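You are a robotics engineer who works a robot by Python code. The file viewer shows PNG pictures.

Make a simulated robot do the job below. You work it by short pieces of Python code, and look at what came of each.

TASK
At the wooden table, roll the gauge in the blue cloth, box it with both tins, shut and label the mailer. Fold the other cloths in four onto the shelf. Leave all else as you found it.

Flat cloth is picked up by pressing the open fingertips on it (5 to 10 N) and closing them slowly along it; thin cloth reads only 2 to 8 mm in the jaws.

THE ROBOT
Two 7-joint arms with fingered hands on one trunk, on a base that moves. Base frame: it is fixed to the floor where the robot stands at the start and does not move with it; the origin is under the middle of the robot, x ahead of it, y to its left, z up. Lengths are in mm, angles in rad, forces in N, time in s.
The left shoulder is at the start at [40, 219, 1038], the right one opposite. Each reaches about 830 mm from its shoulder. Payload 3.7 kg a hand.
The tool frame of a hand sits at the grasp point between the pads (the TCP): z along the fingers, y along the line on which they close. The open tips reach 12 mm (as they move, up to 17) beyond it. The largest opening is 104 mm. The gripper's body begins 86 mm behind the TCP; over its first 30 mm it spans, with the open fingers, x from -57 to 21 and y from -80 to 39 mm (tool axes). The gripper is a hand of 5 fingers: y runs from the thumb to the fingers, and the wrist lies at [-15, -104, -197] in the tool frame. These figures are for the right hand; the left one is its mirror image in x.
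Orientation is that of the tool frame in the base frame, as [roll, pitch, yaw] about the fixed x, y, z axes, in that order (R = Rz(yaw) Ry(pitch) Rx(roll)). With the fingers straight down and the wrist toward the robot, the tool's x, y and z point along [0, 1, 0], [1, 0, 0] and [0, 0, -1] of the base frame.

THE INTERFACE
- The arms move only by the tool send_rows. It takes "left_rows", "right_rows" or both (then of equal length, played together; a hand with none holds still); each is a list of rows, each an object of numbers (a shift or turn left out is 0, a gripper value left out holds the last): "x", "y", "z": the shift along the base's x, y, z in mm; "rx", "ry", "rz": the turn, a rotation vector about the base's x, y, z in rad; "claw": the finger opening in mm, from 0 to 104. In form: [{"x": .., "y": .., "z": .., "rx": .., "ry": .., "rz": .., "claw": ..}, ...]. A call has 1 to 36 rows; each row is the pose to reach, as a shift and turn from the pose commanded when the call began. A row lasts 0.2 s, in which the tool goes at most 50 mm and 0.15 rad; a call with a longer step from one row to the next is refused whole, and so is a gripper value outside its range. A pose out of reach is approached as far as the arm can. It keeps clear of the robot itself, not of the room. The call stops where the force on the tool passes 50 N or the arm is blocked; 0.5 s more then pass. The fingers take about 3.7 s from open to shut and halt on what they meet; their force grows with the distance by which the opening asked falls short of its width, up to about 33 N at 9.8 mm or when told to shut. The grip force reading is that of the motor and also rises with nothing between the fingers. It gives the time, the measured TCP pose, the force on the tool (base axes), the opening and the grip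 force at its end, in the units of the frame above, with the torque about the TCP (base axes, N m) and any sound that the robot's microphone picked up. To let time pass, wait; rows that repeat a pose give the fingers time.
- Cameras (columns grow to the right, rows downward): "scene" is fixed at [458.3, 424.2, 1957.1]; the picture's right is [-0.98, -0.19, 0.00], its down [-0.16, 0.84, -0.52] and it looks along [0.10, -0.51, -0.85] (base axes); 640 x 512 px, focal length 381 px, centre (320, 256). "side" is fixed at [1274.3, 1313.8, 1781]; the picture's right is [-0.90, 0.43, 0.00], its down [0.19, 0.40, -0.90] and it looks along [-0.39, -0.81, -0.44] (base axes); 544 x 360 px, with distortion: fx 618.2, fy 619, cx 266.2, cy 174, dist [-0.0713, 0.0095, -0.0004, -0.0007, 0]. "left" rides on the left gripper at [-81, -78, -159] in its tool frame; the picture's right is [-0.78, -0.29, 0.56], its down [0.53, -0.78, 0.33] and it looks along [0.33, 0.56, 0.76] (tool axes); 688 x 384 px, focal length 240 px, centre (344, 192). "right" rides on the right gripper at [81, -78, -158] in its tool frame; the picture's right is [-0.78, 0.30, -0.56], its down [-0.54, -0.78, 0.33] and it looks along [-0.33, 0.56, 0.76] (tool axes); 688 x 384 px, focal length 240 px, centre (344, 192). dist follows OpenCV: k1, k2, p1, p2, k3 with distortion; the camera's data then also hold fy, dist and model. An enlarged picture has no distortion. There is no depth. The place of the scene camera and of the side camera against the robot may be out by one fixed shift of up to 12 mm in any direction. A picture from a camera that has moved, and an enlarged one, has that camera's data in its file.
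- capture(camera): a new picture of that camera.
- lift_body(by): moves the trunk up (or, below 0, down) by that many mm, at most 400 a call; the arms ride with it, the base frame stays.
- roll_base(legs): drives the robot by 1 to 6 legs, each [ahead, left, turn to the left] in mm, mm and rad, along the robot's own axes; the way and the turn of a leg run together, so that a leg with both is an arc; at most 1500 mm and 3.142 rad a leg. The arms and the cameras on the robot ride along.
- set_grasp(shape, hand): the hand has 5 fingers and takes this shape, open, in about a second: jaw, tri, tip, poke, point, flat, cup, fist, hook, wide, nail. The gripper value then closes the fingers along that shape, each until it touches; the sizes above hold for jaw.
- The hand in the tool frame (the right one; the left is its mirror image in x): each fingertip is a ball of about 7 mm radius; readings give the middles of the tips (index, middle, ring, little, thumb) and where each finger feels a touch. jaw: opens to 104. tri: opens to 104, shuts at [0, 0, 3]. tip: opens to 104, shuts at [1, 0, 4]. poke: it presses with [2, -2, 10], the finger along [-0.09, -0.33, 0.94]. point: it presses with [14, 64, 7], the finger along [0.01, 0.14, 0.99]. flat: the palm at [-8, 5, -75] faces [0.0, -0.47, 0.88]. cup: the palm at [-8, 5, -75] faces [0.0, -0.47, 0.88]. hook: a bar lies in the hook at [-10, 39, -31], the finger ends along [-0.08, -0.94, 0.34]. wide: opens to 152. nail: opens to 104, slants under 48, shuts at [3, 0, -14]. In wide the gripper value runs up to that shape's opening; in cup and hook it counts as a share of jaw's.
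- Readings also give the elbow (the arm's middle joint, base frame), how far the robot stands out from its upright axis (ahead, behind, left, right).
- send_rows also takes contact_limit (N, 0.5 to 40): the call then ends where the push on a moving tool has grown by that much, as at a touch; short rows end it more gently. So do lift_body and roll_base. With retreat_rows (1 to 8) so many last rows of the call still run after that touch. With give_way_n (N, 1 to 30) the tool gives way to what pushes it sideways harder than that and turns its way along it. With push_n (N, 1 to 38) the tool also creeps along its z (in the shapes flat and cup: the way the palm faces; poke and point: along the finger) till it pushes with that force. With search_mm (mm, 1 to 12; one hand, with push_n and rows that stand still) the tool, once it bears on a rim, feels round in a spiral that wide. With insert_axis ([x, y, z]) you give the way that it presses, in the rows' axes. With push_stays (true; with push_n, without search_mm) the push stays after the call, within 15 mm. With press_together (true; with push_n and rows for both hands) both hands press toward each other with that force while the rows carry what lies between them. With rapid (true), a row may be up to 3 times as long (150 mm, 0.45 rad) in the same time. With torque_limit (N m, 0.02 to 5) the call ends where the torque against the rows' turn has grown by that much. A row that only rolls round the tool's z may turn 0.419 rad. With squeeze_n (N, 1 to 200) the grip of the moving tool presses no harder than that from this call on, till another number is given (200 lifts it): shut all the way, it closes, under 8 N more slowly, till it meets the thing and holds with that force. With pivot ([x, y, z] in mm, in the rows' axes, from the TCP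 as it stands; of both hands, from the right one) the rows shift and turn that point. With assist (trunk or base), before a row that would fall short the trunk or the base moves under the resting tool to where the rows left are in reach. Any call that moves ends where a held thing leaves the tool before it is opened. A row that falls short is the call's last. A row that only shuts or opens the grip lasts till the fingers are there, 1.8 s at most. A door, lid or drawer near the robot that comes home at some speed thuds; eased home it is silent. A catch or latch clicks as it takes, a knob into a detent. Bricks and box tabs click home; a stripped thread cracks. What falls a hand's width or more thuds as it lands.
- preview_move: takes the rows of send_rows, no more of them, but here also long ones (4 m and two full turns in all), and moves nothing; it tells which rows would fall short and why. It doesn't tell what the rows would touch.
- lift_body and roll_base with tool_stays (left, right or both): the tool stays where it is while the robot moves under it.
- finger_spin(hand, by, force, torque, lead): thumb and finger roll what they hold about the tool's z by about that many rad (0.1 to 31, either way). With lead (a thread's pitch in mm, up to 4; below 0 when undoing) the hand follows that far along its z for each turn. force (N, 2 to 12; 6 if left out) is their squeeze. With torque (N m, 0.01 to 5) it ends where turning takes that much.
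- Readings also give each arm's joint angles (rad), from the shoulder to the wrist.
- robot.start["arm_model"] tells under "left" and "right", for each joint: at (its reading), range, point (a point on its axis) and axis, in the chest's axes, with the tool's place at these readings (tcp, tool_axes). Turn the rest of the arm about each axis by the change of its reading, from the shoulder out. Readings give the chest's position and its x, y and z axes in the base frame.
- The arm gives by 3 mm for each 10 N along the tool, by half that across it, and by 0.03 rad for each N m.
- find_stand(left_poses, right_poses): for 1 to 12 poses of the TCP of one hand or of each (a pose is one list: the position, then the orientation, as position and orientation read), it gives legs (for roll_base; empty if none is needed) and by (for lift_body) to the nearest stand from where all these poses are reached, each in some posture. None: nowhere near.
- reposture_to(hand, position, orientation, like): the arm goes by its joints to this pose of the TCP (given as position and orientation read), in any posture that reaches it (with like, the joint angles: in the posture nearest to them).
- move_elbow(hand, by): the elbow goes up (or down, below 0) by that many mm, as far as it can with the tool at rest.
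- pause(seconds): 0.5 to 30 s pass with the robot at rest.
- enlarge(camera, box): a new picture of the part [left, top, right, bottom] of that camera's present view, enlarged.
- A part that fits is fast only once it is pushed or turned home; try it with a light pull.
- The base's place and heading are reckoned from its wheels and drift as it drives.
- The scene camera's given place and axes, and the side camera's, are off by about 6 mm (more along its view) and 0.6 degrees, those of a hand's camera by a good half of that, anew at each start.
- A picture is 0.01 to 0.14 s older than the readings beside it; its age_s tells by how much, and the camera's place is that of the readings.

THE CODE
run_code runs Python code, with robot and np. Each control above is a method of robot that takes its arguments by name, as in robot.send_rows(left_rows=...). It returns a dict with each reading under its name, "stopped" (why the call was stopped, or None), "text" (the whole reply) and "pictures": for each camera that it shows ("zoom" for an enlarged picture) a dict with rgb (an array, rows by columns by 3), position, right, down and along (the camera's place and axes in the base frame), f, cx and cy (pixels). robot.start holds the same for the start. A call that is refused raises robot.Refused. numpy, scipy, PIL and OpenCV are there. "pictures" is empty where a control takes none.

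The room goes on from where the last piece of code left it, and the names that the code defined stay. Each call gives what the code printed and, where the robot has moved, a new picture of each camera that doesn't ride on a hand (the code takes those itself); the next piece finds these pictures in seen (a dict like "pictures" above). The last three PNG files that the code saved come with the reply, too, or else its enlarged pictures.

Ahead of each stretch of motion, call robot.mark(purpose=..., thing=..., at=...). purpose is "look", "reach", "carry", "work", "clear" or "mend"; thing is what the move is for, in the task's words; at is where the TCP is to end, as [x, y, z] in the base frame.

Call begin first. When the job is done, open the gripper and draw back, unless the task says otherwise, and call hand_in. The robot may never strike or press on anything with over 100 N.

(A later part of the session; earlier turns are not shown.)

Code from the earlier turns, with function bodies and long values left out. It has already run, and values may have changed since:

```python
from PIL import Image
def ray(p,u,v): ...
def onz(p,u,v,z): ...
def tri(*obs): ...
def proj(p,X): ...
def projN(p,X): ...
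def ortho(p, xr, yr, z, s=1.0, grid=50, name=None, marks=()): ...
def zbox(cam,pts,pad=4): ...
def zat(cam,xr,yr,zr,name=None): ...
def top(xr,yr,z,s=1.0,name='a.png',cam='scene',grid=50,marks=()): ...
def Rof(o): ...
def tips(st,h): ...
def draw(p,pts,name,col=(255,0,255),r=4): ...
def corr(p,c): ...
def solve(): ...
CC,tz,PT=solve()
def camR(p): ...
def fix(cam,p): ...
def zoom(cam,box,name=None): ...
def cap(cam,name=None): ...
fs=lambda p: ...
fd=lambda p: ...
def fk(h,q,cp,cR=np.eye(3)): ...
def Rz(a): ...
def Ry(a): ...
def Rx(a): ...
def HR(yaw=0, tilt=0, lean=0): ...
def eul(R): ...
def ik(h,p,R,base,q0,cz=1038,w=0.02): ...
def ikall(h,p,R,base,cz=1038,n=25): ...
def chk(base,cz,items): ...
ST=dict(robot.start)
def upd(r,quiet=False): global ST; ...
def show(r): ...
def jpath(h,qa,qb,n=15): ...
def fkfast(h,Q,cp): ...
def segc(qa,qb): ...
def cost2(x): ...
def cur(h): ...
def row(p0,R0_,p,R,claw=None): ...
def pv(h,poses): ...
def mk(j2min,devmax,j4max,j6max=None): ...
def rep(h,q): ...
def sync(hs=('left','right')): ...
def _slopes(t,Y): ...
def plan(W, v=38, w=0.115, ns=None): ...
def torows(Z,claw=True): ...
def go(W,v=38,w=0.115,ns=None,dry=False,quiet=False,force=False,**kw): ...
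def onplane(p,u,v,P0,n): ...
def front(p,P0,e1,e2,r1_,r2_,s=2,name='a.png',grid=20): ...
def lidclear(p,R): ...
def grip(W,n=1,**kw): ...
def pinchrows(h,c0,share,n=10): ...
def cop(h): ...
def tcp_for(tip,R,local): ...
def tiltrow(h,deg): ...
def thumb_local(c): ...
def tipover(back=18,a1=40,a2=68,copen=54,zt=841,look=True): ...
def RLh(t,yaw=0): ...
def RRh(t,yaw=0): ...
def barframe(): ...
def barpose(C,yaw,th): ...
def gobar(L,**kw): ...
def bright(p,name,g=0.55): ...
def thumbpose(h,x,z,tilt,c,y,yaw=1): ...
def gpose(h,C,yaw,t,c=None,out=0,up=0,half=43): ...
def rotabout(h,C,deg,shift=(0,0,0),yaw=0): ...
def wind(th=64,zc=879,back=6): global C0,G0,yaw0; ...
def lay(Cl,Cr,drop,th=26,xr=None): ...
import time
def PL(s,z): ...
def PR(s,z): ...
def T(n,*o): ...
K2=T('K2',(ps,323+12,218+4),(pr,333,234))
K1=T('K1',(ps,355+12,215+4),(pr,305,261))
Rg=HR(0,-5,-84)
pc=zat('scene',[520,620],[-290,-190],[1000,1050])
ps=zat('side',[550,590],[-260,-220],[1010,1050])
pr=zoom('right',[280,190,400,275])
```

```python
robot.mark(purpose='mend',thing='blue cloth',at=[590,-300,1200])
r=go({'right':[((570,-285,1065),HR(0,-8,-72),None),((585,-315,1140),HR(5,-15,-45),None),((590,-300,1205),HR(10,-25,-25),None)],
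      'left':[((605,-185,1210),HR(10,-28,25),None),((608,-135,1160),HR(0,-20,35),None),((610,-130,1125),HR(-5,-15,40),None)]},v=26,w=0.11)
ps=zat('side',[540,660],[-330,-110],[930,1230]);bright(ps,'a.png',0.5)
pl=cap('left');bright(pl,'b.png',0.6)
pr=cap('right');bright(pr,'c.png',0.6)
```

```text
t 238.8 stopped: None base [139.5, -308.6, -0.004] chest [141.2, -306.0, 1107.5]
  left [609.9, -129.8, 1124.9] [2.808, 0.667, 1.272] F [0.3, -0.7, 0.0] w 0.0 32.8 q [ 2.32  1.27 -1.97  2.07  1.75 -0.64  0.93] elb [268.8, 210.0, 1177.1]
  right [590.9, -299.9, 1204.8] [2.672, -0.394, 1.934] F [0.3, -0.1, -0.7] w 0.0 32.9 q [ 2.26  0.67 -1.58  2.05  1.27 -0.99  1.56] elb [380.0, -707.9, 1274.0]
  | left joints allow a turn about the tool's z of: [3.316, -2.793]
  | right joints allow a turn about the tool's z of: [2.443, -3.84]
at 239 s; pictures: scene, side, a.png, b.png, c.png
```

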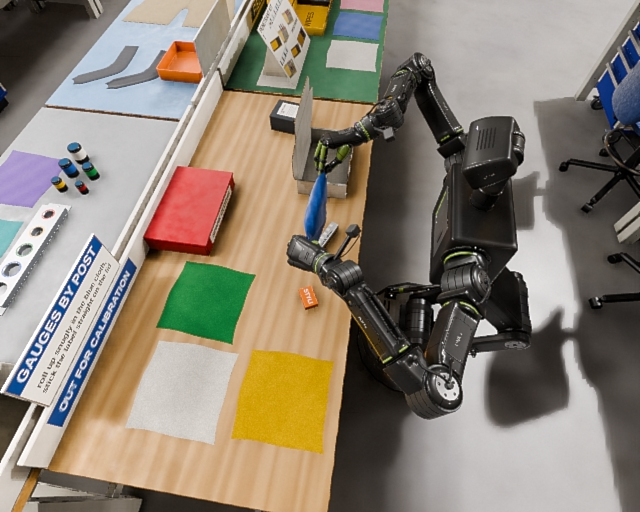

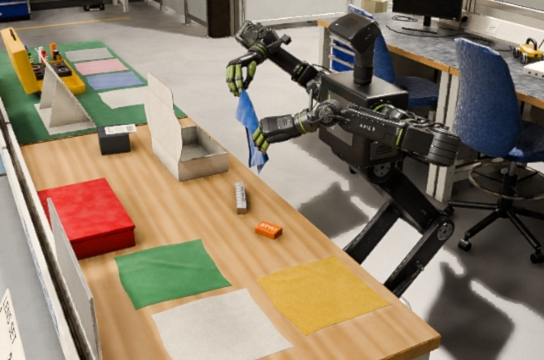

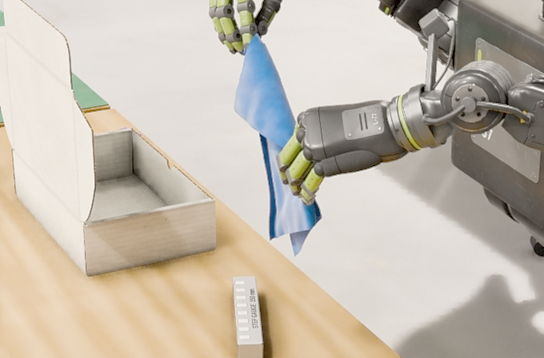

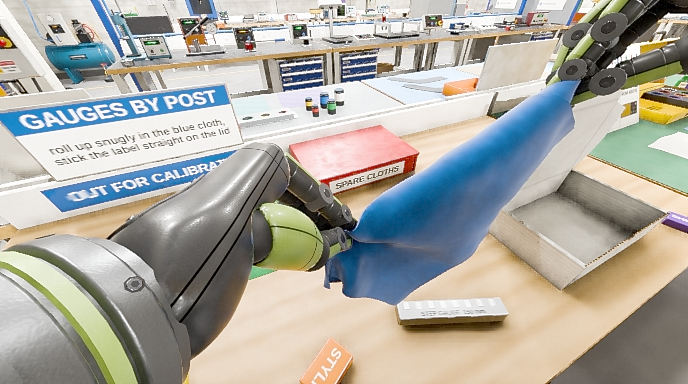

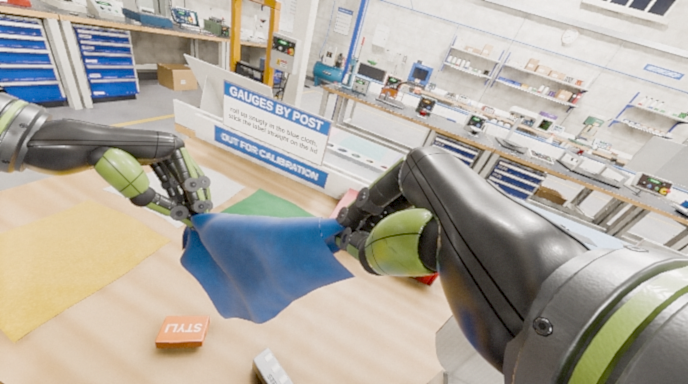

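```python
pr=zoom('right',[270,190,400,300]);bright(pr,'c.png',0.5)
robot.mark(purpose='mend',thing='blue cloth',at=[590,-165,1035])
r=go({'right':[((590,-300,1235),HR(10,-25,-22),None),((590,-300,1250),HR(10,-25,-20),None),((590,-300,1262),HR(10,-25,-20),None)],
      'left':[((603,-205,1075),HR(-3,-10,55),0),((600,-215,1062),HR(0,-8,62),30),((590,-160,1040),HR(0,-5,80),44)]},v=26,w=0.11,ns=[1,3,1])
robot.pause(seconds=0.8)
ps=zat('side',[540,660],[-350,-230],[870,1270]);bright(ps,'a.png',0.5)
pl=cap('left');bright(pl,'b.png',0.6)
```

```text
t 242.0 stopped: None base [139.5, -308.6, -0.004] chest [141.3, -305.6, 1106.7]
  left [589.9, -159.7, 1040.5] [2.663, 1.38, 1.101] F [0.6, -1.0, 0.3] w 42.0 0.0 q [ 2.03  1.34 -2.3   2.13  0.92  0.25  1.97] elb [267.0, 217.3, 1135.0]
  right [590.5, -299.9, 1261.8] [2.682, -0.317, 1.895] F [0.3, -0.5, -0.2] w 0.0 32.9 q [ 2.37  0.59 -1.55  1.88  1.44 -1.1   1.39] elb [369.0, -687.0, 1305.1]
  | left joints allow a turn about the tool's z of: [5.934, -0.175]
  | right joints allow a turn about the tool's z of: [2.443, -2.793]
at 243 s; pictures: scene, side, c.png, a.png, b.png
```

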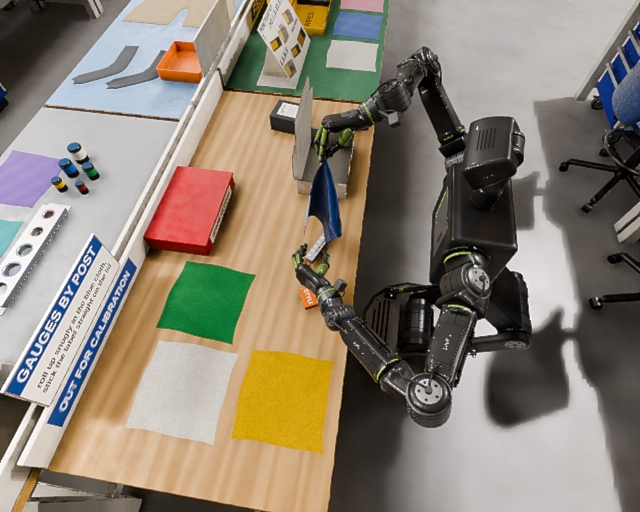

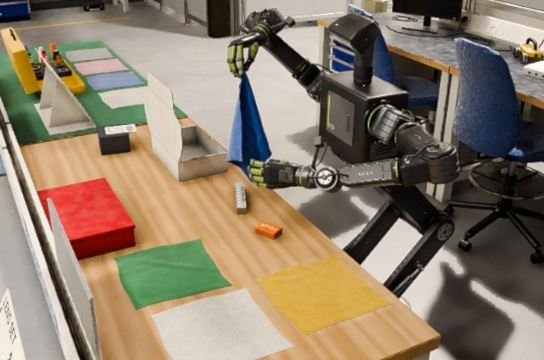

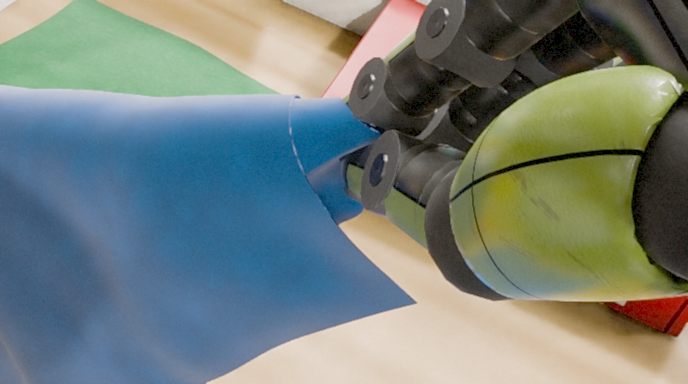

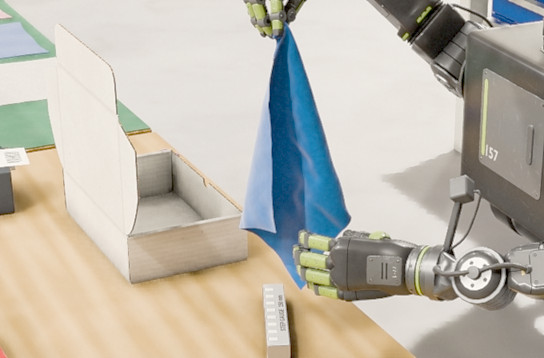

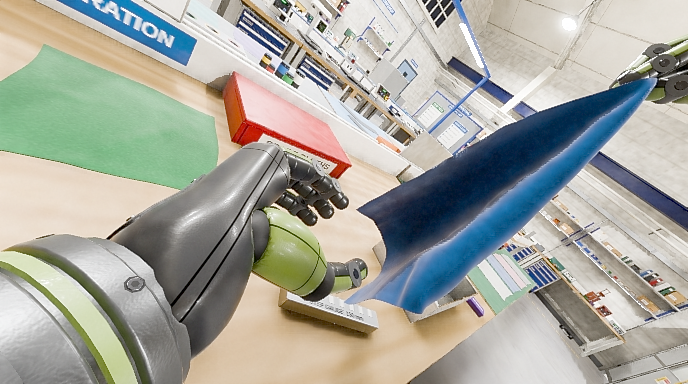

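```python
ps=zoom('side',[205,115,295,185]);bright(ps,'a.png',0.45)
pl=zoom('left',[320,170,500,330]);bright(pl,'b.png',0.45)
pc=zoom('scene',[280,180,370,252]);bright(pc,'c.png',0.5)
```

```text
at 247 s; pictures: a.png, b.png, c.png
```

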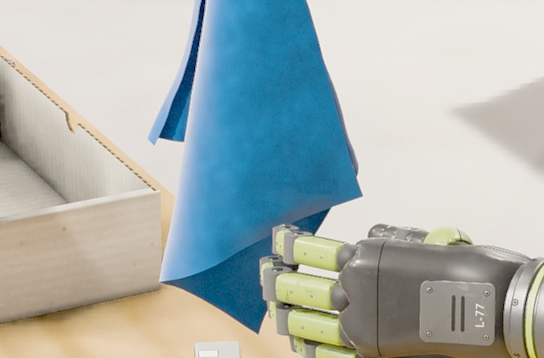

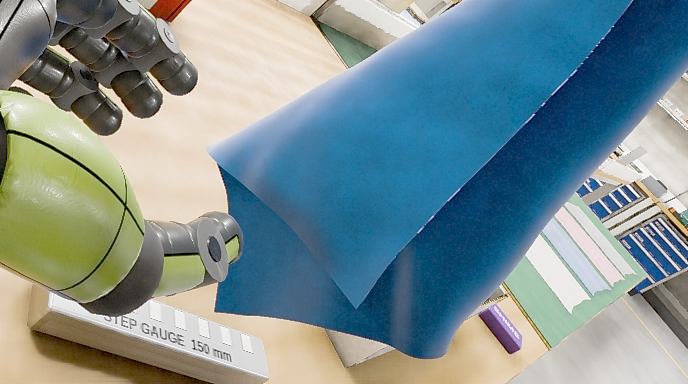

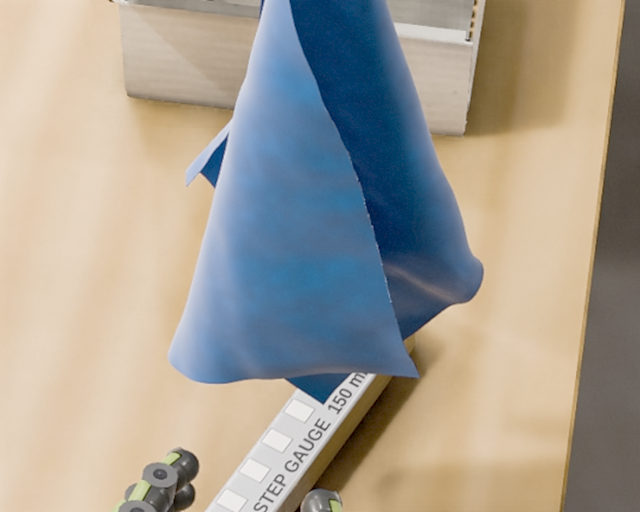

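```python
ps=zoom('side',[205,115,295,185]);bright(ps,'a.png',0.45)
pl=zoom('left',[320,170,500,330]);bright(pl,'b.png',0.45)
pc=zoom('scene',[280,180,370,252]);bright(pc,'c.png',0.5)
P0=cur('right')[0]+np.array([0,5,0])+cur('right')[1][:,2]*3.5
T('near corner',(ps,362,195),(pl,358,309),(pc,418,377))
T('far corner',(ps,153,143),(pc,187,186))
T('low corner',(ps,259,333),(pl,215,311),(pc,323,403))
T('front fold',(ps,160,281),(pl,208,151),(pc,170,360))
```

```text
near corner [ 532. -236. 1030.] [1.9, 3.6, 3.5] dist from pinch 243
far corner [ 640. -297. 1058.] [0.6, 0.6] dist from pinch 207
low corner [ 578. -287.  926.] [1.9, 2.3, 1.5] dist from pinch 333
front fold [ 647. -264.  981.] [4.2, 1.1, 5.1] dist from pinch 284
at 249 s; pictures: a.png, b.png, c.png
```

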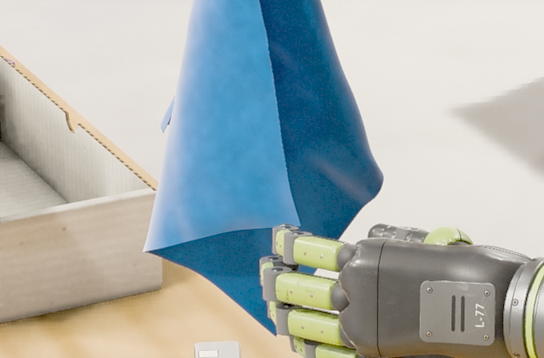

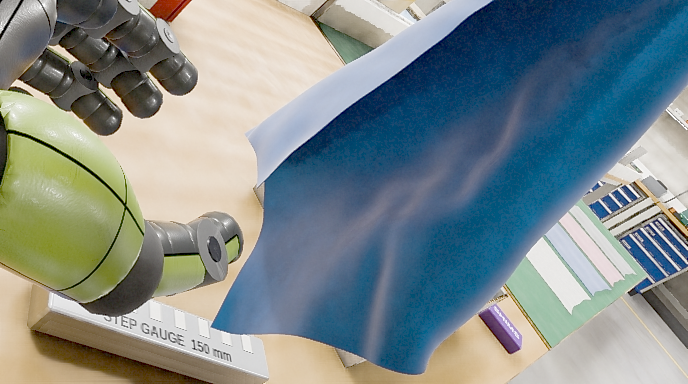

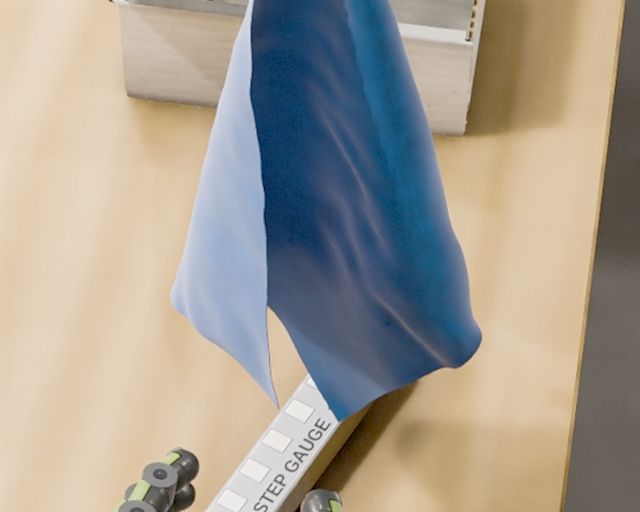

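```python
robot.pause(seconds=8)
ps=zoom('side',[195,60,315,190]);bright(ps,'a.png',0.45)
pl=zoom('left',[320,170,500,330]);bright(pl,'b.png',0.45)
pc=zoom('scene',[270,150,390,252]);bright(pc,'c.png',0.5)
```

```text
at 257 s; pictures: scene, side, a.png, b.png, c.png
```

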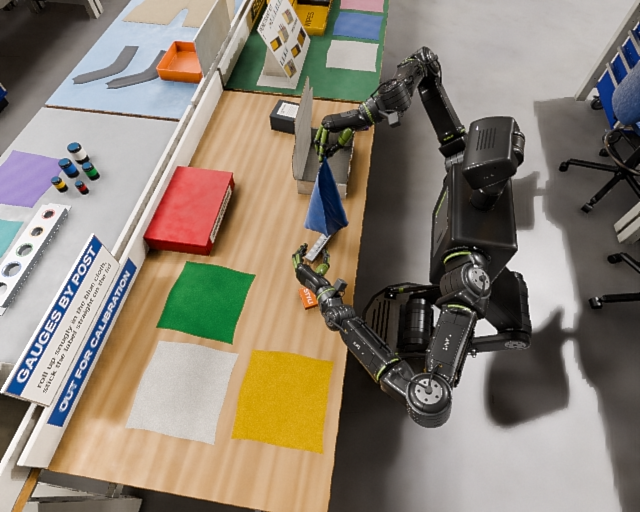

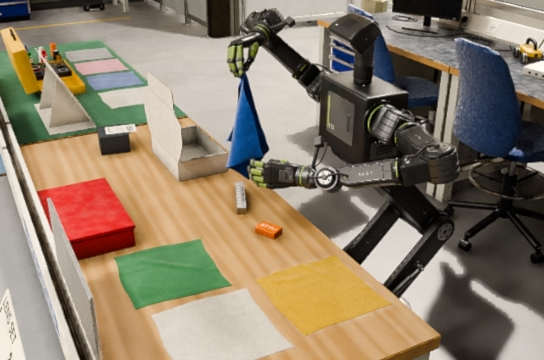

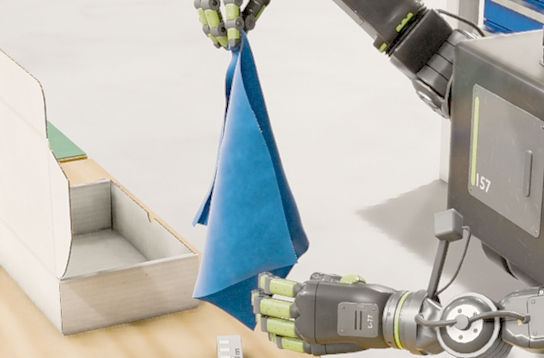

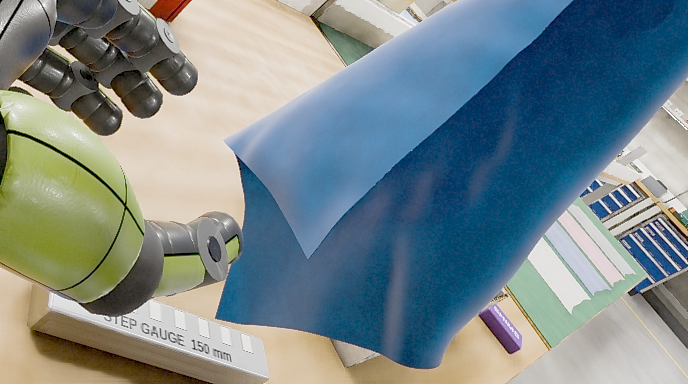

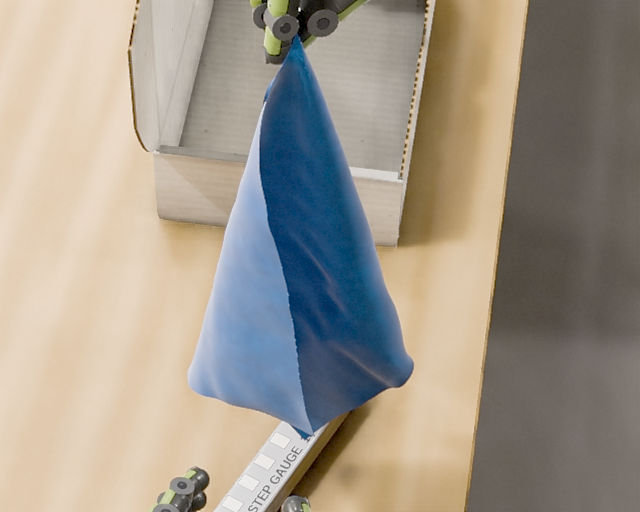

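```python
print({k:np.round(v) for k,v in PT.items()} if isinstance(PT,dict) else PT)
s0=fix('scene',robot.start['pictures']['scene'])
ortho(s0,[430,900],[-560,-40],840,1.3,50,'a.png')
ps=zoom('side',[222,62,272,112]);bright(ps,'b.png',0.45)
pr=zoom('right',[250,180,450,384]);bright(pr,'c.png',0.5)
```

```text
{'bFR': array([ 799., -424.,  841.]), 'bNR': array([ 498., -427.,  841.]), 'bFL': array([ 794., -182.,  841.]), 'bNL': array([ 493., -186.,  841.]), 'gNR': array([ 788., -147.,  841.]), 'gFR': array([1040., -154.,  842.]), 'gFL': array([1044.,   93.,  841.]), 'gNL': array([792., 102., 841.]), 'wFR': array([1016.,  131.,  841.]), 'wNR': array([765., 125., 841.]), 'wNL': array([755., 374., 841.]), 'yFR': array([729., 104., 841.]), 'yNR': array([478.,  93., 842.]), 'yNL': array([465., 341., 841.]), 'yFL': array([716., 352., 841.]), 'FLt': array([ 544., -533.,  916.]), 'FRt': array([ 554., -831.,  915.]), 'BLt': array([ 728., -526.,  917.]), 'BRt': array([ 736., -818.,  919.]), 'FLb': array([ 543., -533.,  842.]), 'BLb': array([ 729., -525.,  843.]), 'lidL': array([ 728., -535., 1096.]), 'lidR': array([ 737., -810., 1095.]), 'shFLb': array([ 970., -188.,  841.])}
at 258 s; pictures: a.png, b.png, c.png
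```

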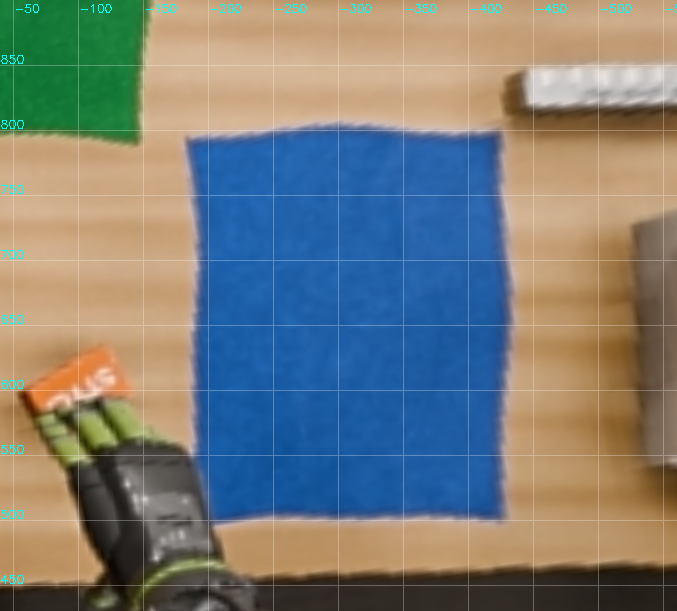

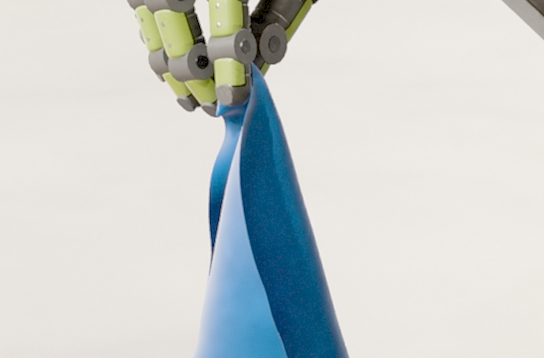

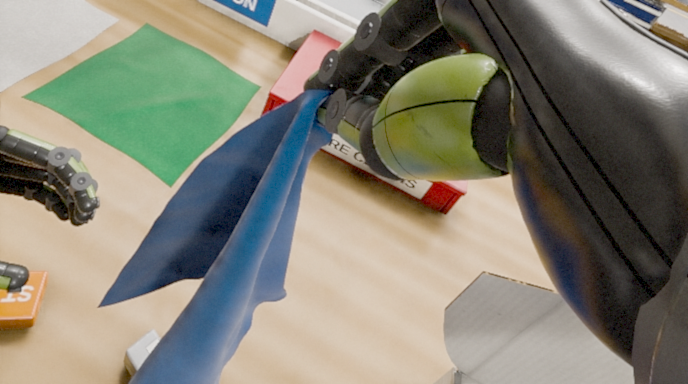

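```python
ims=[]
for i in range(6):
    ims.append(zoom('scene',[290,195,360,251])['rgb'][::2,::2]);time.sleep(0.35)
Image.fromarray(((np.vstack([np.hstack(ims[:3]),np.hstack(ims[3:])])/255.)**.5*255).astype(np.uint8)).save('a.png')
pr=zoom('right',[240,220,440,384]);bright(pr,'b.png',0.45)
ps=zoom('side',[205,115,295,185]);bright(ps,'c.png',0.45)
```

```text
at 258 s; pictures: a.png, b.png, c.png
```

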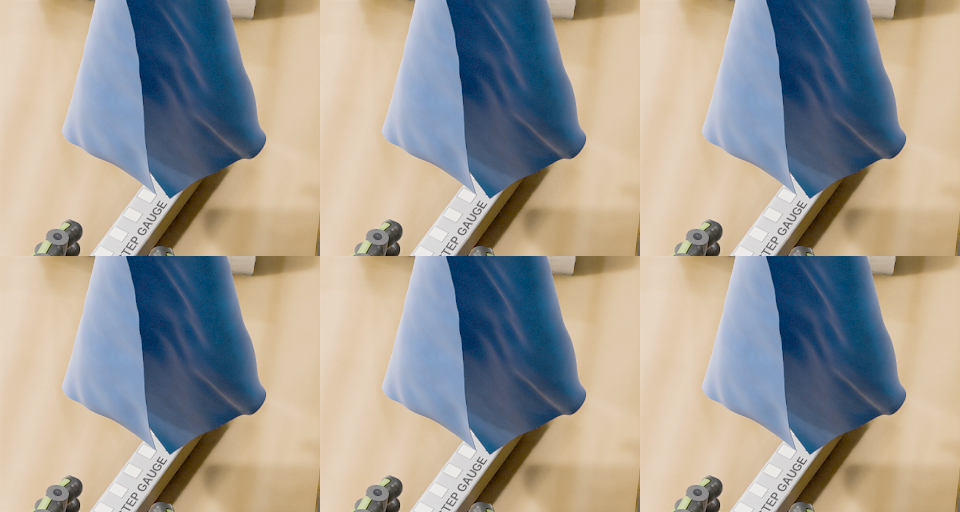

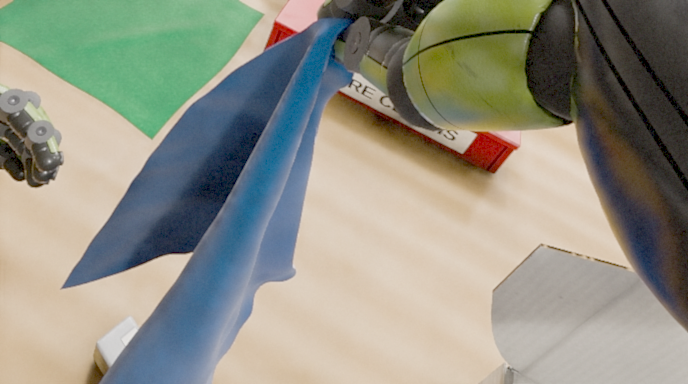

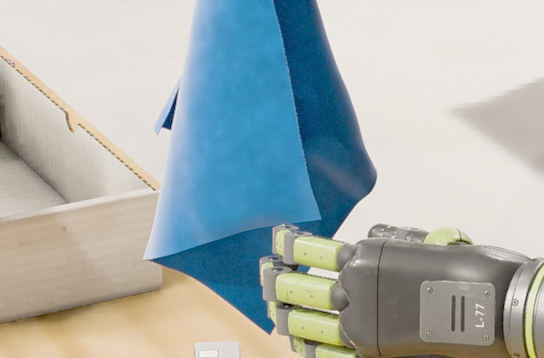

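```python
p1=zoom('right',[305,205,385,275]);bright(p1,'a.png',0.4)
p2=zoom('left',[590,50,688,130]);bright(p2,'b.png',0.4)
p3=zoom('scene',[305,145,345,180]);bright(p3,'c.png',0.45)
pl=zoom('left',[320,170,500,330]);pc=zoom('scene',[290,195,360,251])
T('near',(ps,320,219),(pr,62,288),(pc,310,388))
T('far',(ps,157,134),(pr,296,273))
T('front fold',(ps,143,259),(pc,127,265))
T('rear fold',(ps,376,178),(pc,531,280))
T('low',(ps,269,334),(pc,340,397))
```

```text
near [ 569. -218. 1025.] [1.9, 1.6, 2.4] dist from pinch 246
far [ 626. -328. 1050.] [1.4, 1.4] dist from pinch 215
front fold [ 650. -284.  987.] [3.7, 3.7] dist from pinch 278
rear fold [ 505. -277. 1019.] [1.5, 1.5] dist from pinch 255
low [ 571. -285.  923.] [0.6, 0.6] dist from pinch 337
at 258 s; pictures: a.png, b.png, c.png
```

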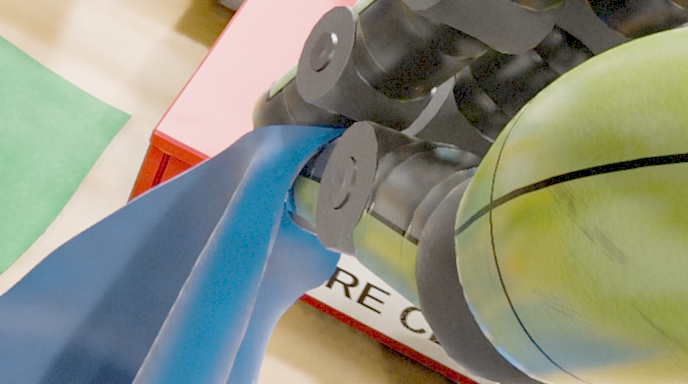

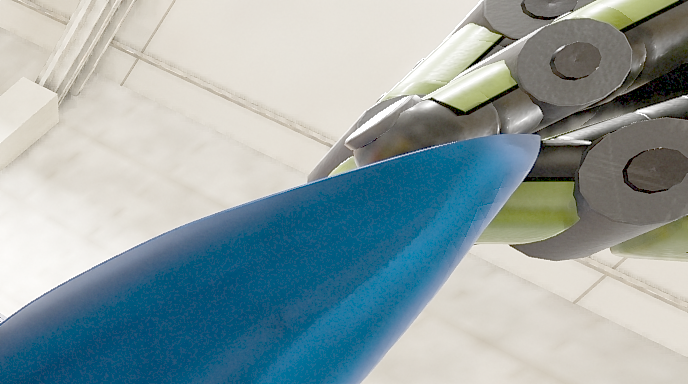

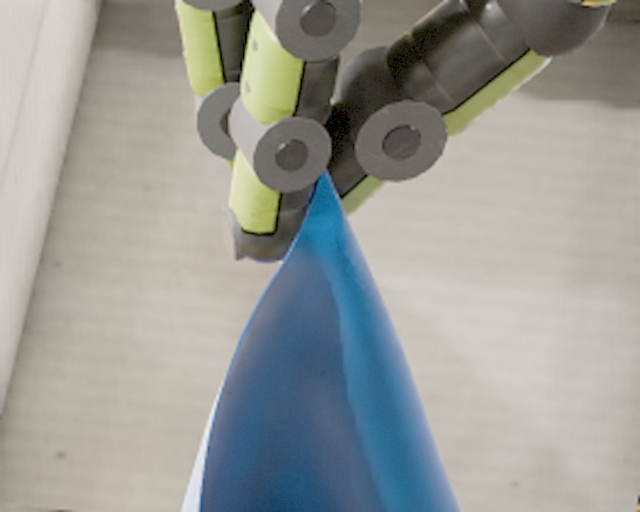

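```python
WR=[((585,-300,1235),HR(55,-22,-18),None),((580,-300,1192),HR(78,-20,-18),None)]
WL=[((625,-170,1010),HR(-8,-5,80),40),((645,-185,985),HR(-15,-5,80),36)]
ok=go({'right':WR,'left':WL},w=0.06,v=8,dry=True)
if ok:
    robot.mark(purpose='mend',thing='blue cloth',at=[645,-185,985])
    r=go({'right':WR,'left':WL},w=0.06,v=8)
    robot.pause(seconds=3)
    ps=zat('side',[520,680],[-360,-220],[860,1100]);bright(ps,'a.png',0.45)
    pl=cap('left');bright(pl,'b.png',0.5)
    pc=zat('scene',[500,700],[-380,-180],[860,1100]);bright(pc,'c.png',0.5)
```

```text
rows 20 every row is in reach
t 262.6 stopped: None base [139.5, -308.6, -0.004] chest [142.9, -305.8, 1108.8]
  left [645.1, -185.4, 984.8] [2.646, 1.375, 0.826] F [0.6, -0.8, 0.5] w 35.6 0.0 q [ 1.75  0.99 -2.2   1.66  0.63  0.65  2.24] elb [368.1, 168.0, 1130.9]
  right [580.1, -299.6, 1191.7] [2.774, -0.299, 3.042] F [-0.1, -0.3, -0.1] w 0.0 32.8 q [ 1.78  0.51 -1.15  1.4   2.3  -1.26 -0.27] elb [456.0, -666.0, 1176.1]
  | left joints allow a turn about the tool's z of: [1.745, -0.524]
  | right joints allow a turn about the tool's z of: [2.793, -1.047]
at 266 s; pictures: scene, side, a.png, b.png, c.png
```

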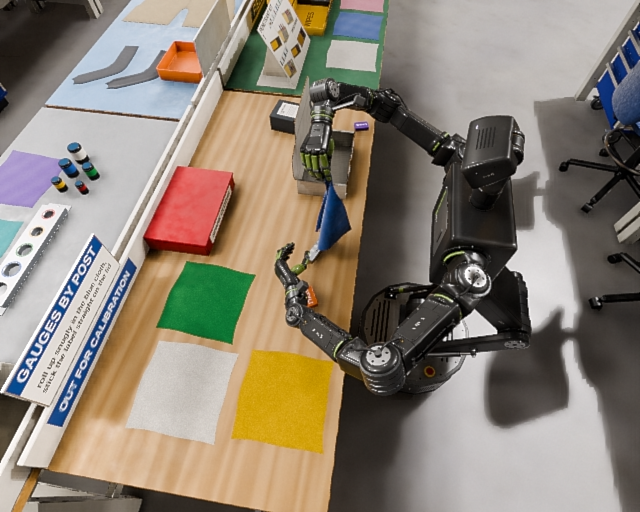

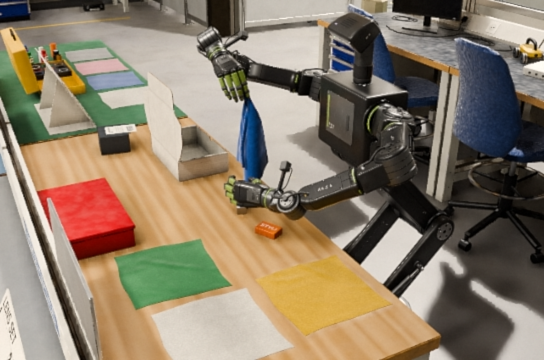

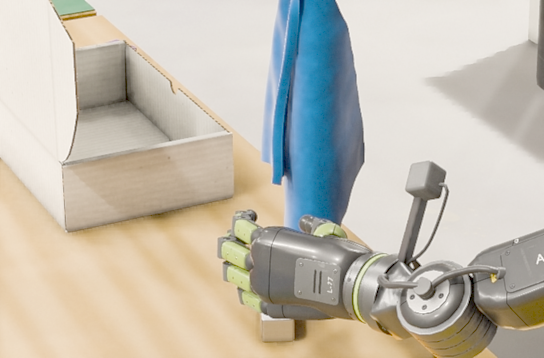

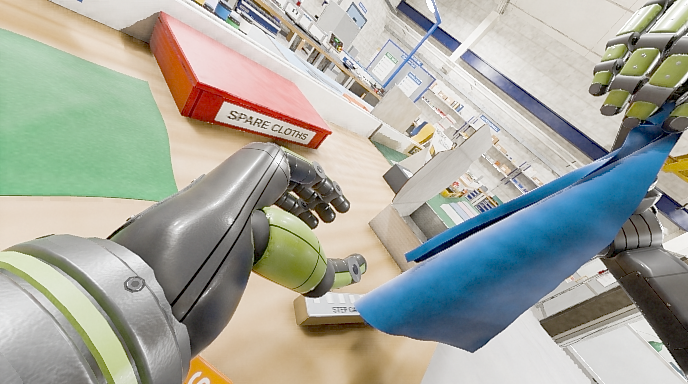

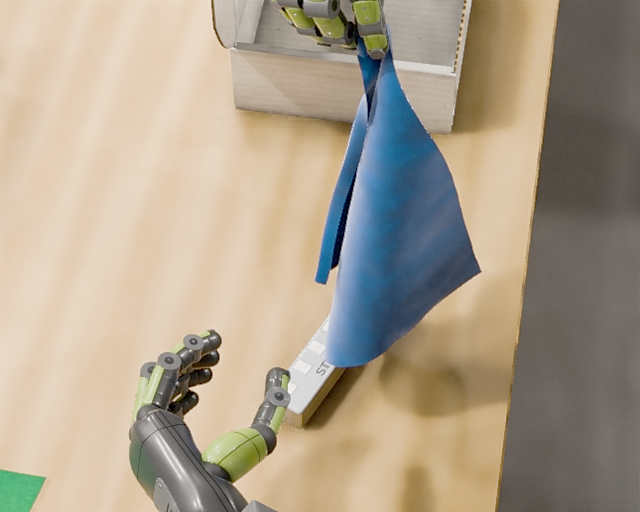

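```python
ps=zat('side',[570,620],[-300,-260],[960,1010]);bright(ps,'a.png',0.42)
pl=zoom('left',[380,205,500,295]);bright(pl,'b.png',0.42)
pc=zat('scene',[560,630],[-310,-240],[960,1010]);bright(pc,'c.png',0.45)
```

```text
at 268 s; pictures: a.png, b.png, c.png
```

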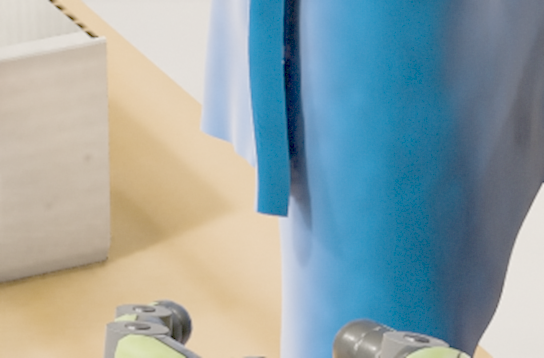

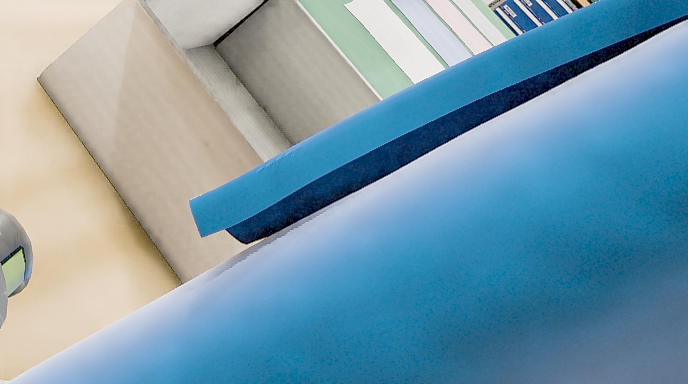

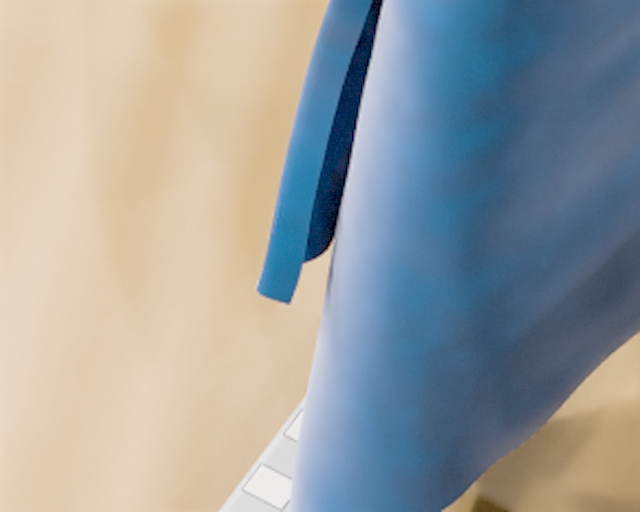

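```python
P0=cur('right')[0]+np.array([0,5,0])+cur('right')[1][:,2]*3.5
K=T('corner',(ps,287,216),(pl,202,237),(pc,290,304))
T('curl',(ps,257,212),(pl,190,201),(pc,258,292))
T('next',(ps,203,131),(pl,227,230))
pc0=zat('scene',[500,700],[-380,-180],[860,1100]);ps0=zat('side',[520,680],[-360,-220],[860,1100]);pl0=cap('left')
T('foldbottom',(pc0,327,363),(pl0,356,305))
T('long corner',(pc0,481,271),(pl0,472,352),(ps0,365,160))
tp=tips(ST,'left');print(tp.round(1))
print('thumb',proj(ps0,tp[4]).round(),proj(pc0,tp[4]).round(),proj(pl0,tp[4]).round(),'index',proj(ps0,tp[0]).round(),proj(pc0,tp[0]).round(),proj(pl0,tp[0]).round())
for uv,p in [((300,290),ps),((325,300),pc),((240,255),pl)]:
    o,d=ray(p,*uv);print(o.round(),d.round(3),(o+d*(985-o[2])/d[2]).round())
```

```text
corner [ 602. -260.  984.] [0.8, 2.5, 2.0] dist from pinch 209
curl [ 610. -260.  987.] [0.7, 2.4, 2.2] dist from pinch 207
next [ 603. -312.  978.] [8.0, 8.0] dist from pinch 213
foldbottom [ 595. -238.  919.] [2.3, 2.3] dist from pinch 276
long corner [ 496. -309.  964.] [3.4, 3.0, 3.2] dist from pinch 240
[[ 666.9 -196.5  992.3]
 [ 669.6 -193.8  975.5]
 [ 673.3 -188.6  961.1]
 [ 680.3 -175.2  947.5]
 [ 619.2 -181.9  981.8]]
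thumb [302. 224.] [272. 374.] [355. 264.] index [244. 217.] [208. 336.] [342. 207.]
[1277. 1314. 1783.] [-0.36 -0.83 -0.43] [ 617. -213.  985.]
[ 462.  428. 1970.] [ 0.11 -0.57 -0.81] [ 591. -262.  985.]
[ 592.  -26. 1086.] [ 0.02 -0.92 -0.38] [ 596. -271.  985.]
at 268 s; pictures: 539_zoom.png, 540_zoom.png
```

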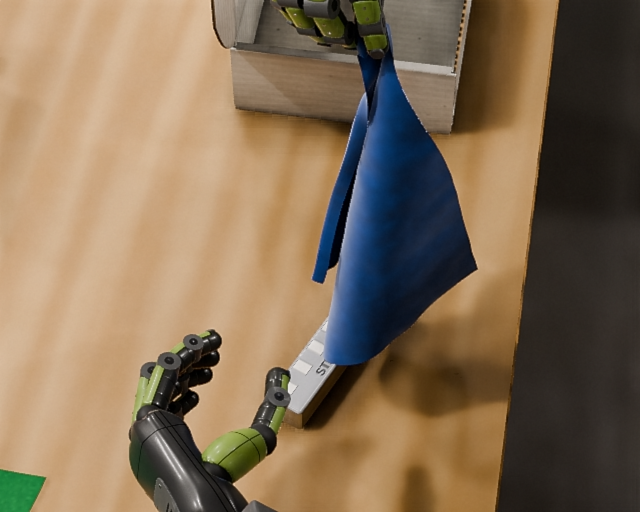

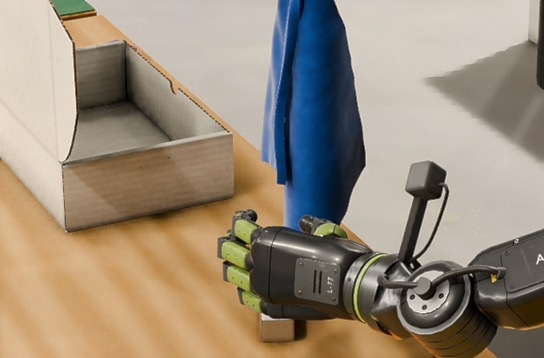

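```python
Rg=HR(-20,-5,82)
def th(p,c): return (tcp_for(p,Rg,thumb_local(c)),Rg,c)
W=[th((600,-235,968),30),th((592,-273,966),30),th((593,-274,996),30)]
robot.mark(purpose='reach',thing='blue cloth',at=[float(v) for v in W[-1][0]])
r=go({'left':W},v=[22,12,9])
ps=zat('side',[570,640],[-300,-260],[960,1020]);bright(ps,'a.png',0.42)
pl=zoom('left',[300,180,440,300]);bright(pl,'b.png',0.42)
pc=zat('scene',[560,660],[-310,-220],[960,1010]);bright(pc,'c.png',0.45)
```

```text
t 270.3 stopped: None base [139.5, -308.6, -0.004] chest [142.3, -306.2, 1107.7]
  left [614.8, -279.6, 998.3] [2.565, 1.407, 0.653] F [0.6, -0.8, 0.4] w 31.6 0.1 q [ 1.69  0.86 -2.08  1.78  0.77  0.5   2.12] elb [402.0, 140.0, 1124.0]
  right [580.6, -300.5, 1191.8] [2.774, -0.298, 3.041] F [-0.3, -0.2, 0.0] w 0.0 33.1 q [ 1.8   0.52 -1.18  1.39  2.33 -1.25 -0.28] elb [455.0, -667.0, 1179.9]
  | left joints allow a turn about the tool's z of: [2.094, -0.524]
at 271 s; pictures: scene, side, a.png, b.png, c.png
```

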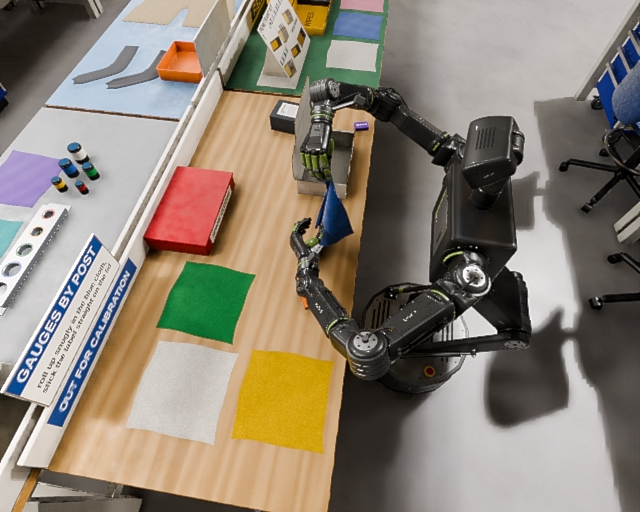

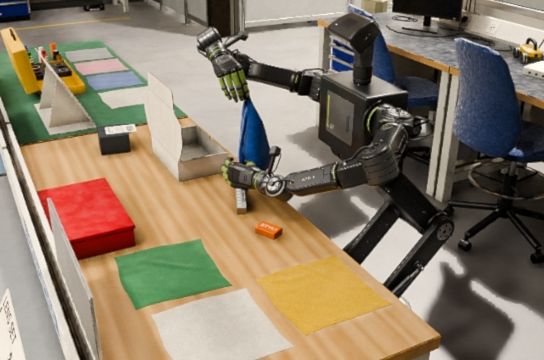

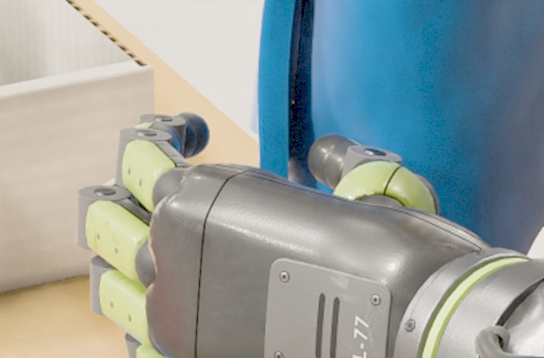

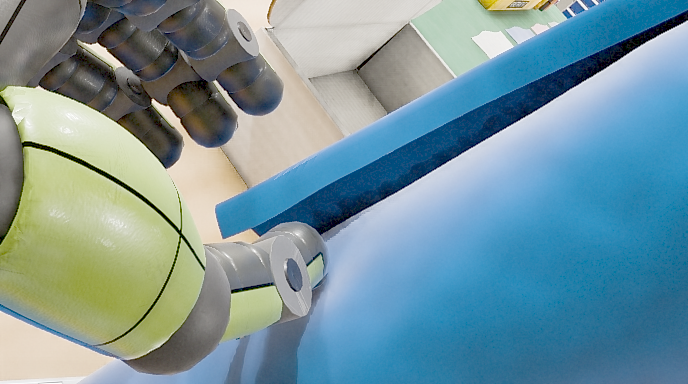

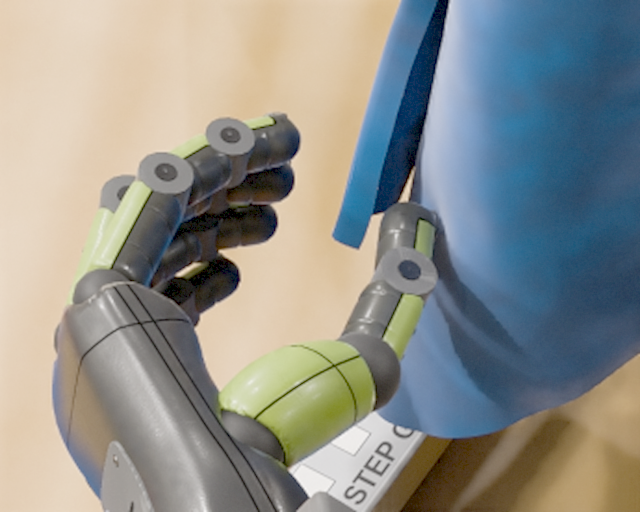

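```python
K=T('corner',(pl,222,238),(pc,358,248));Cu=T('curl',(pl,215,205),(pc,332,236));Th=T('thumb',(pl,292,256),(pc,406,230));Ix=T('index',(pl,254,88),(pc,277,140))
print(tips(ST,'left').round(1))
R_=cur('left')[1];print('corner rel thumb (tool)',R_.T@(K-Th),R_.T@(Cu-Th))
```

```text
corner [ 604. -269.  986.] [2.0, 2.0] dist from pinch 206
curl [ 612. -269.  990.] [1.9, 1.9] dist from pinch 203
thumb [ 591. -269.  999.] [2.2, 2.2] dist from pinch 191
index [ 631. -284. 1009.] [2.4, 2.4] dist from pinch 187
[[ 632.9 -290.6 1004.9]
 [ 635.9 -289.8  988.5]
 [ 639.6 -284.6  974.1]
 [ 647.4 -272.9  960.8]
 [ 591.5 -274.4  996.4]]
corner rel thumb (tool) [15.04 11.89 -2.27] [12.29 19.08 -5.32]
at 271 s; pictures: none, as the robot has not moved
```

```python
t0=tips(ST,'left')[4]
t1=t0+Rg@np.array([0,4,11.]);t2=t0+Rg@np.array([0,12,12.])
W=[th(t1,24),th(t2,0),th(t2,0)]
robot.mark(purpose='reach',thing='blue cloth',at=[float(v) for v in W[-1][0]])
r=go({'left':W},ns=[2,4,3])
pl=zoom('left',[300,180,440,300]);bright(pl,'b.png',0.42)
pc=zat('scene',[560,660],[-310,-220],[960,1010]);bright(pc,'c.png',0.45)
```

```text
t 273.5 stopped: None base [139.5, -308.6, -0.004] chest [142.4, -306.2, 1107.6]
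  left [606.7, -289.9, 997.0] [2.565, 1.407, 0.653] F [0.5, -1.0, 0.4] w 0.6 33.6 q [ 1.66  0.86 -2.04  1.82  0.79  0.46  2.08] elb [403.0, 140.0, 1119.1]
  right [580.6, -300.4, 1191.8] [2.774, -0.299, 3.042] F [-0.2, -0.2, 0.0] w 0.0 33.2 q [ 1.8   0.52 -1.18  1.39  2.33 -1.25 -0.28] elb [455.0, -667.0, 1179.9]
  | left_mean force: [0.55, -0.8, 0.45]
  | right_mean force: [-0.19, -0.27, -0.08]
  | left joints allow a turn about the tool's z of: [2.269, -0.698]
at 274 s; pictures: scene, side, b.png, c.png
```

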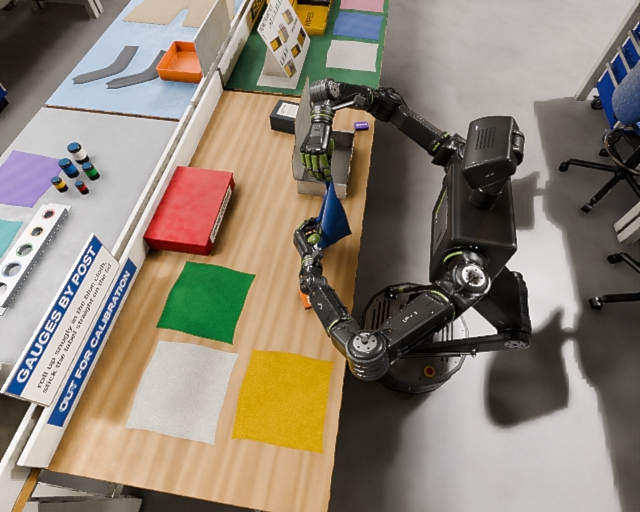

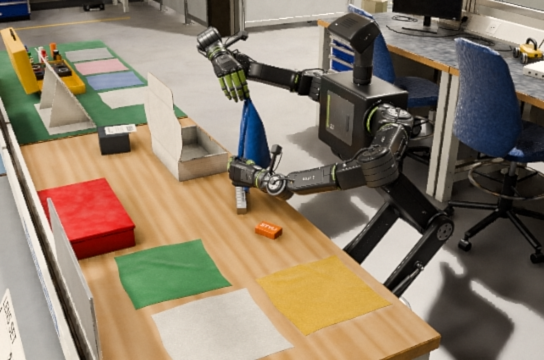

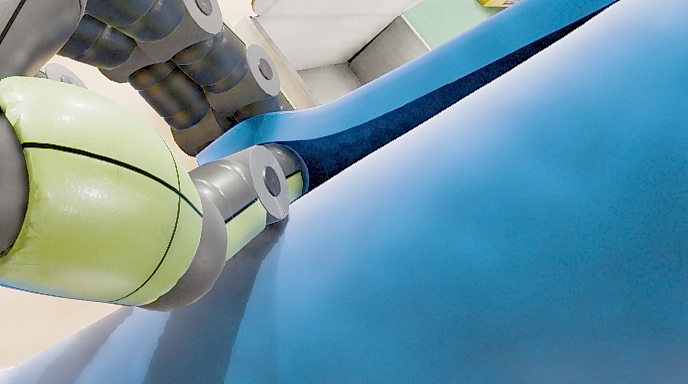

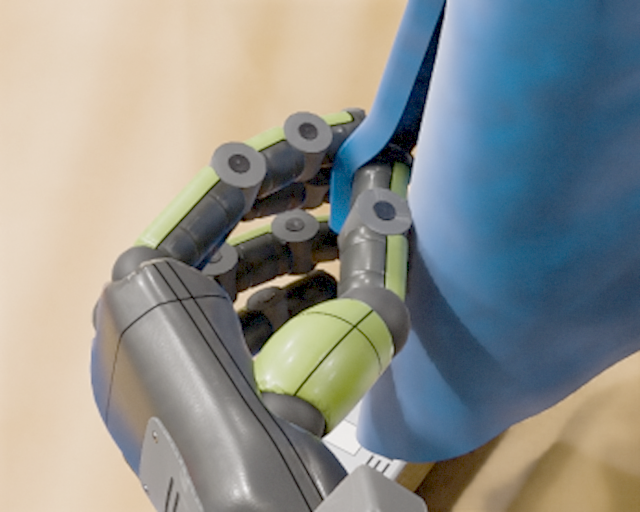

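```python
WL=[((612,-212,1045),HR(-18,-4,65),None),((585,-172,1120),HR(-15,0,42),None),((545,-160,1175),HR(-15,0,25),None)]
WR=[((560,-320,1195),HR(72,-12,-17),None),((525,-345,1185),HR(62,-3,-16),None),((512,-356,1175),HR(55,3,-15),None)]
robot.mark(purpose='mend',thing='blue cloth',at=[545,-160,1175])
r=go({'right':WR,'left':WL},w=0.1,v=24)
robot.pause(seconds=1.0)
ps=zat('side',[480,640],[-400,-130],[840,1200]);bright(ps,'a.png',0.45)
pc=top([440,740],[-470,-90],865,2.0,'b.png')
pl=cap('left');bright(pl,'c.png',0.5)
```

```text
rows 12 left hand would fall short: row 7, 8, 9, 10, 11, 12 (row 7: joint 3, 7 at its end (1 is at the shoulder); short by 9.0 mm and 0.035 rad; another posture of the arm reaches the last pose; with assist the robot looks for a place from which the rows are in reach)
left fingertips at the last pose, as now bent (base frame): [[551.0, -171.0, 1175.0], [547.0, -154.0, 1169.0], [552.0, -136.0, 1164.0], [559.0, -119.0, 1168.0], [541.0, -163.0, 1176.0]]
right fingertips at the last pose, as now bent (base frame): [[508.0, -347.0, 1172.0], [519.0, -364.0, 1169.0], [533.0, -372.0, 1168.0], [550.0, -380.0, 1175.0], [513.0, -355.0, 1174.0]]
Traceback (most recent call last):
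  File "code132", line 4, in <module>
    r=go({'right':WR,'left':WL},w=0.1,v=24)
  File "code29", line 45, in go
    if not force: raise RuntimeError('not in reach')
                  ^^^^^^^^^^^^^^^^^^^^^^^^^^^^^^^^^^
RuntimeError: not in reach
at 274 s; pictures: scene, side
```

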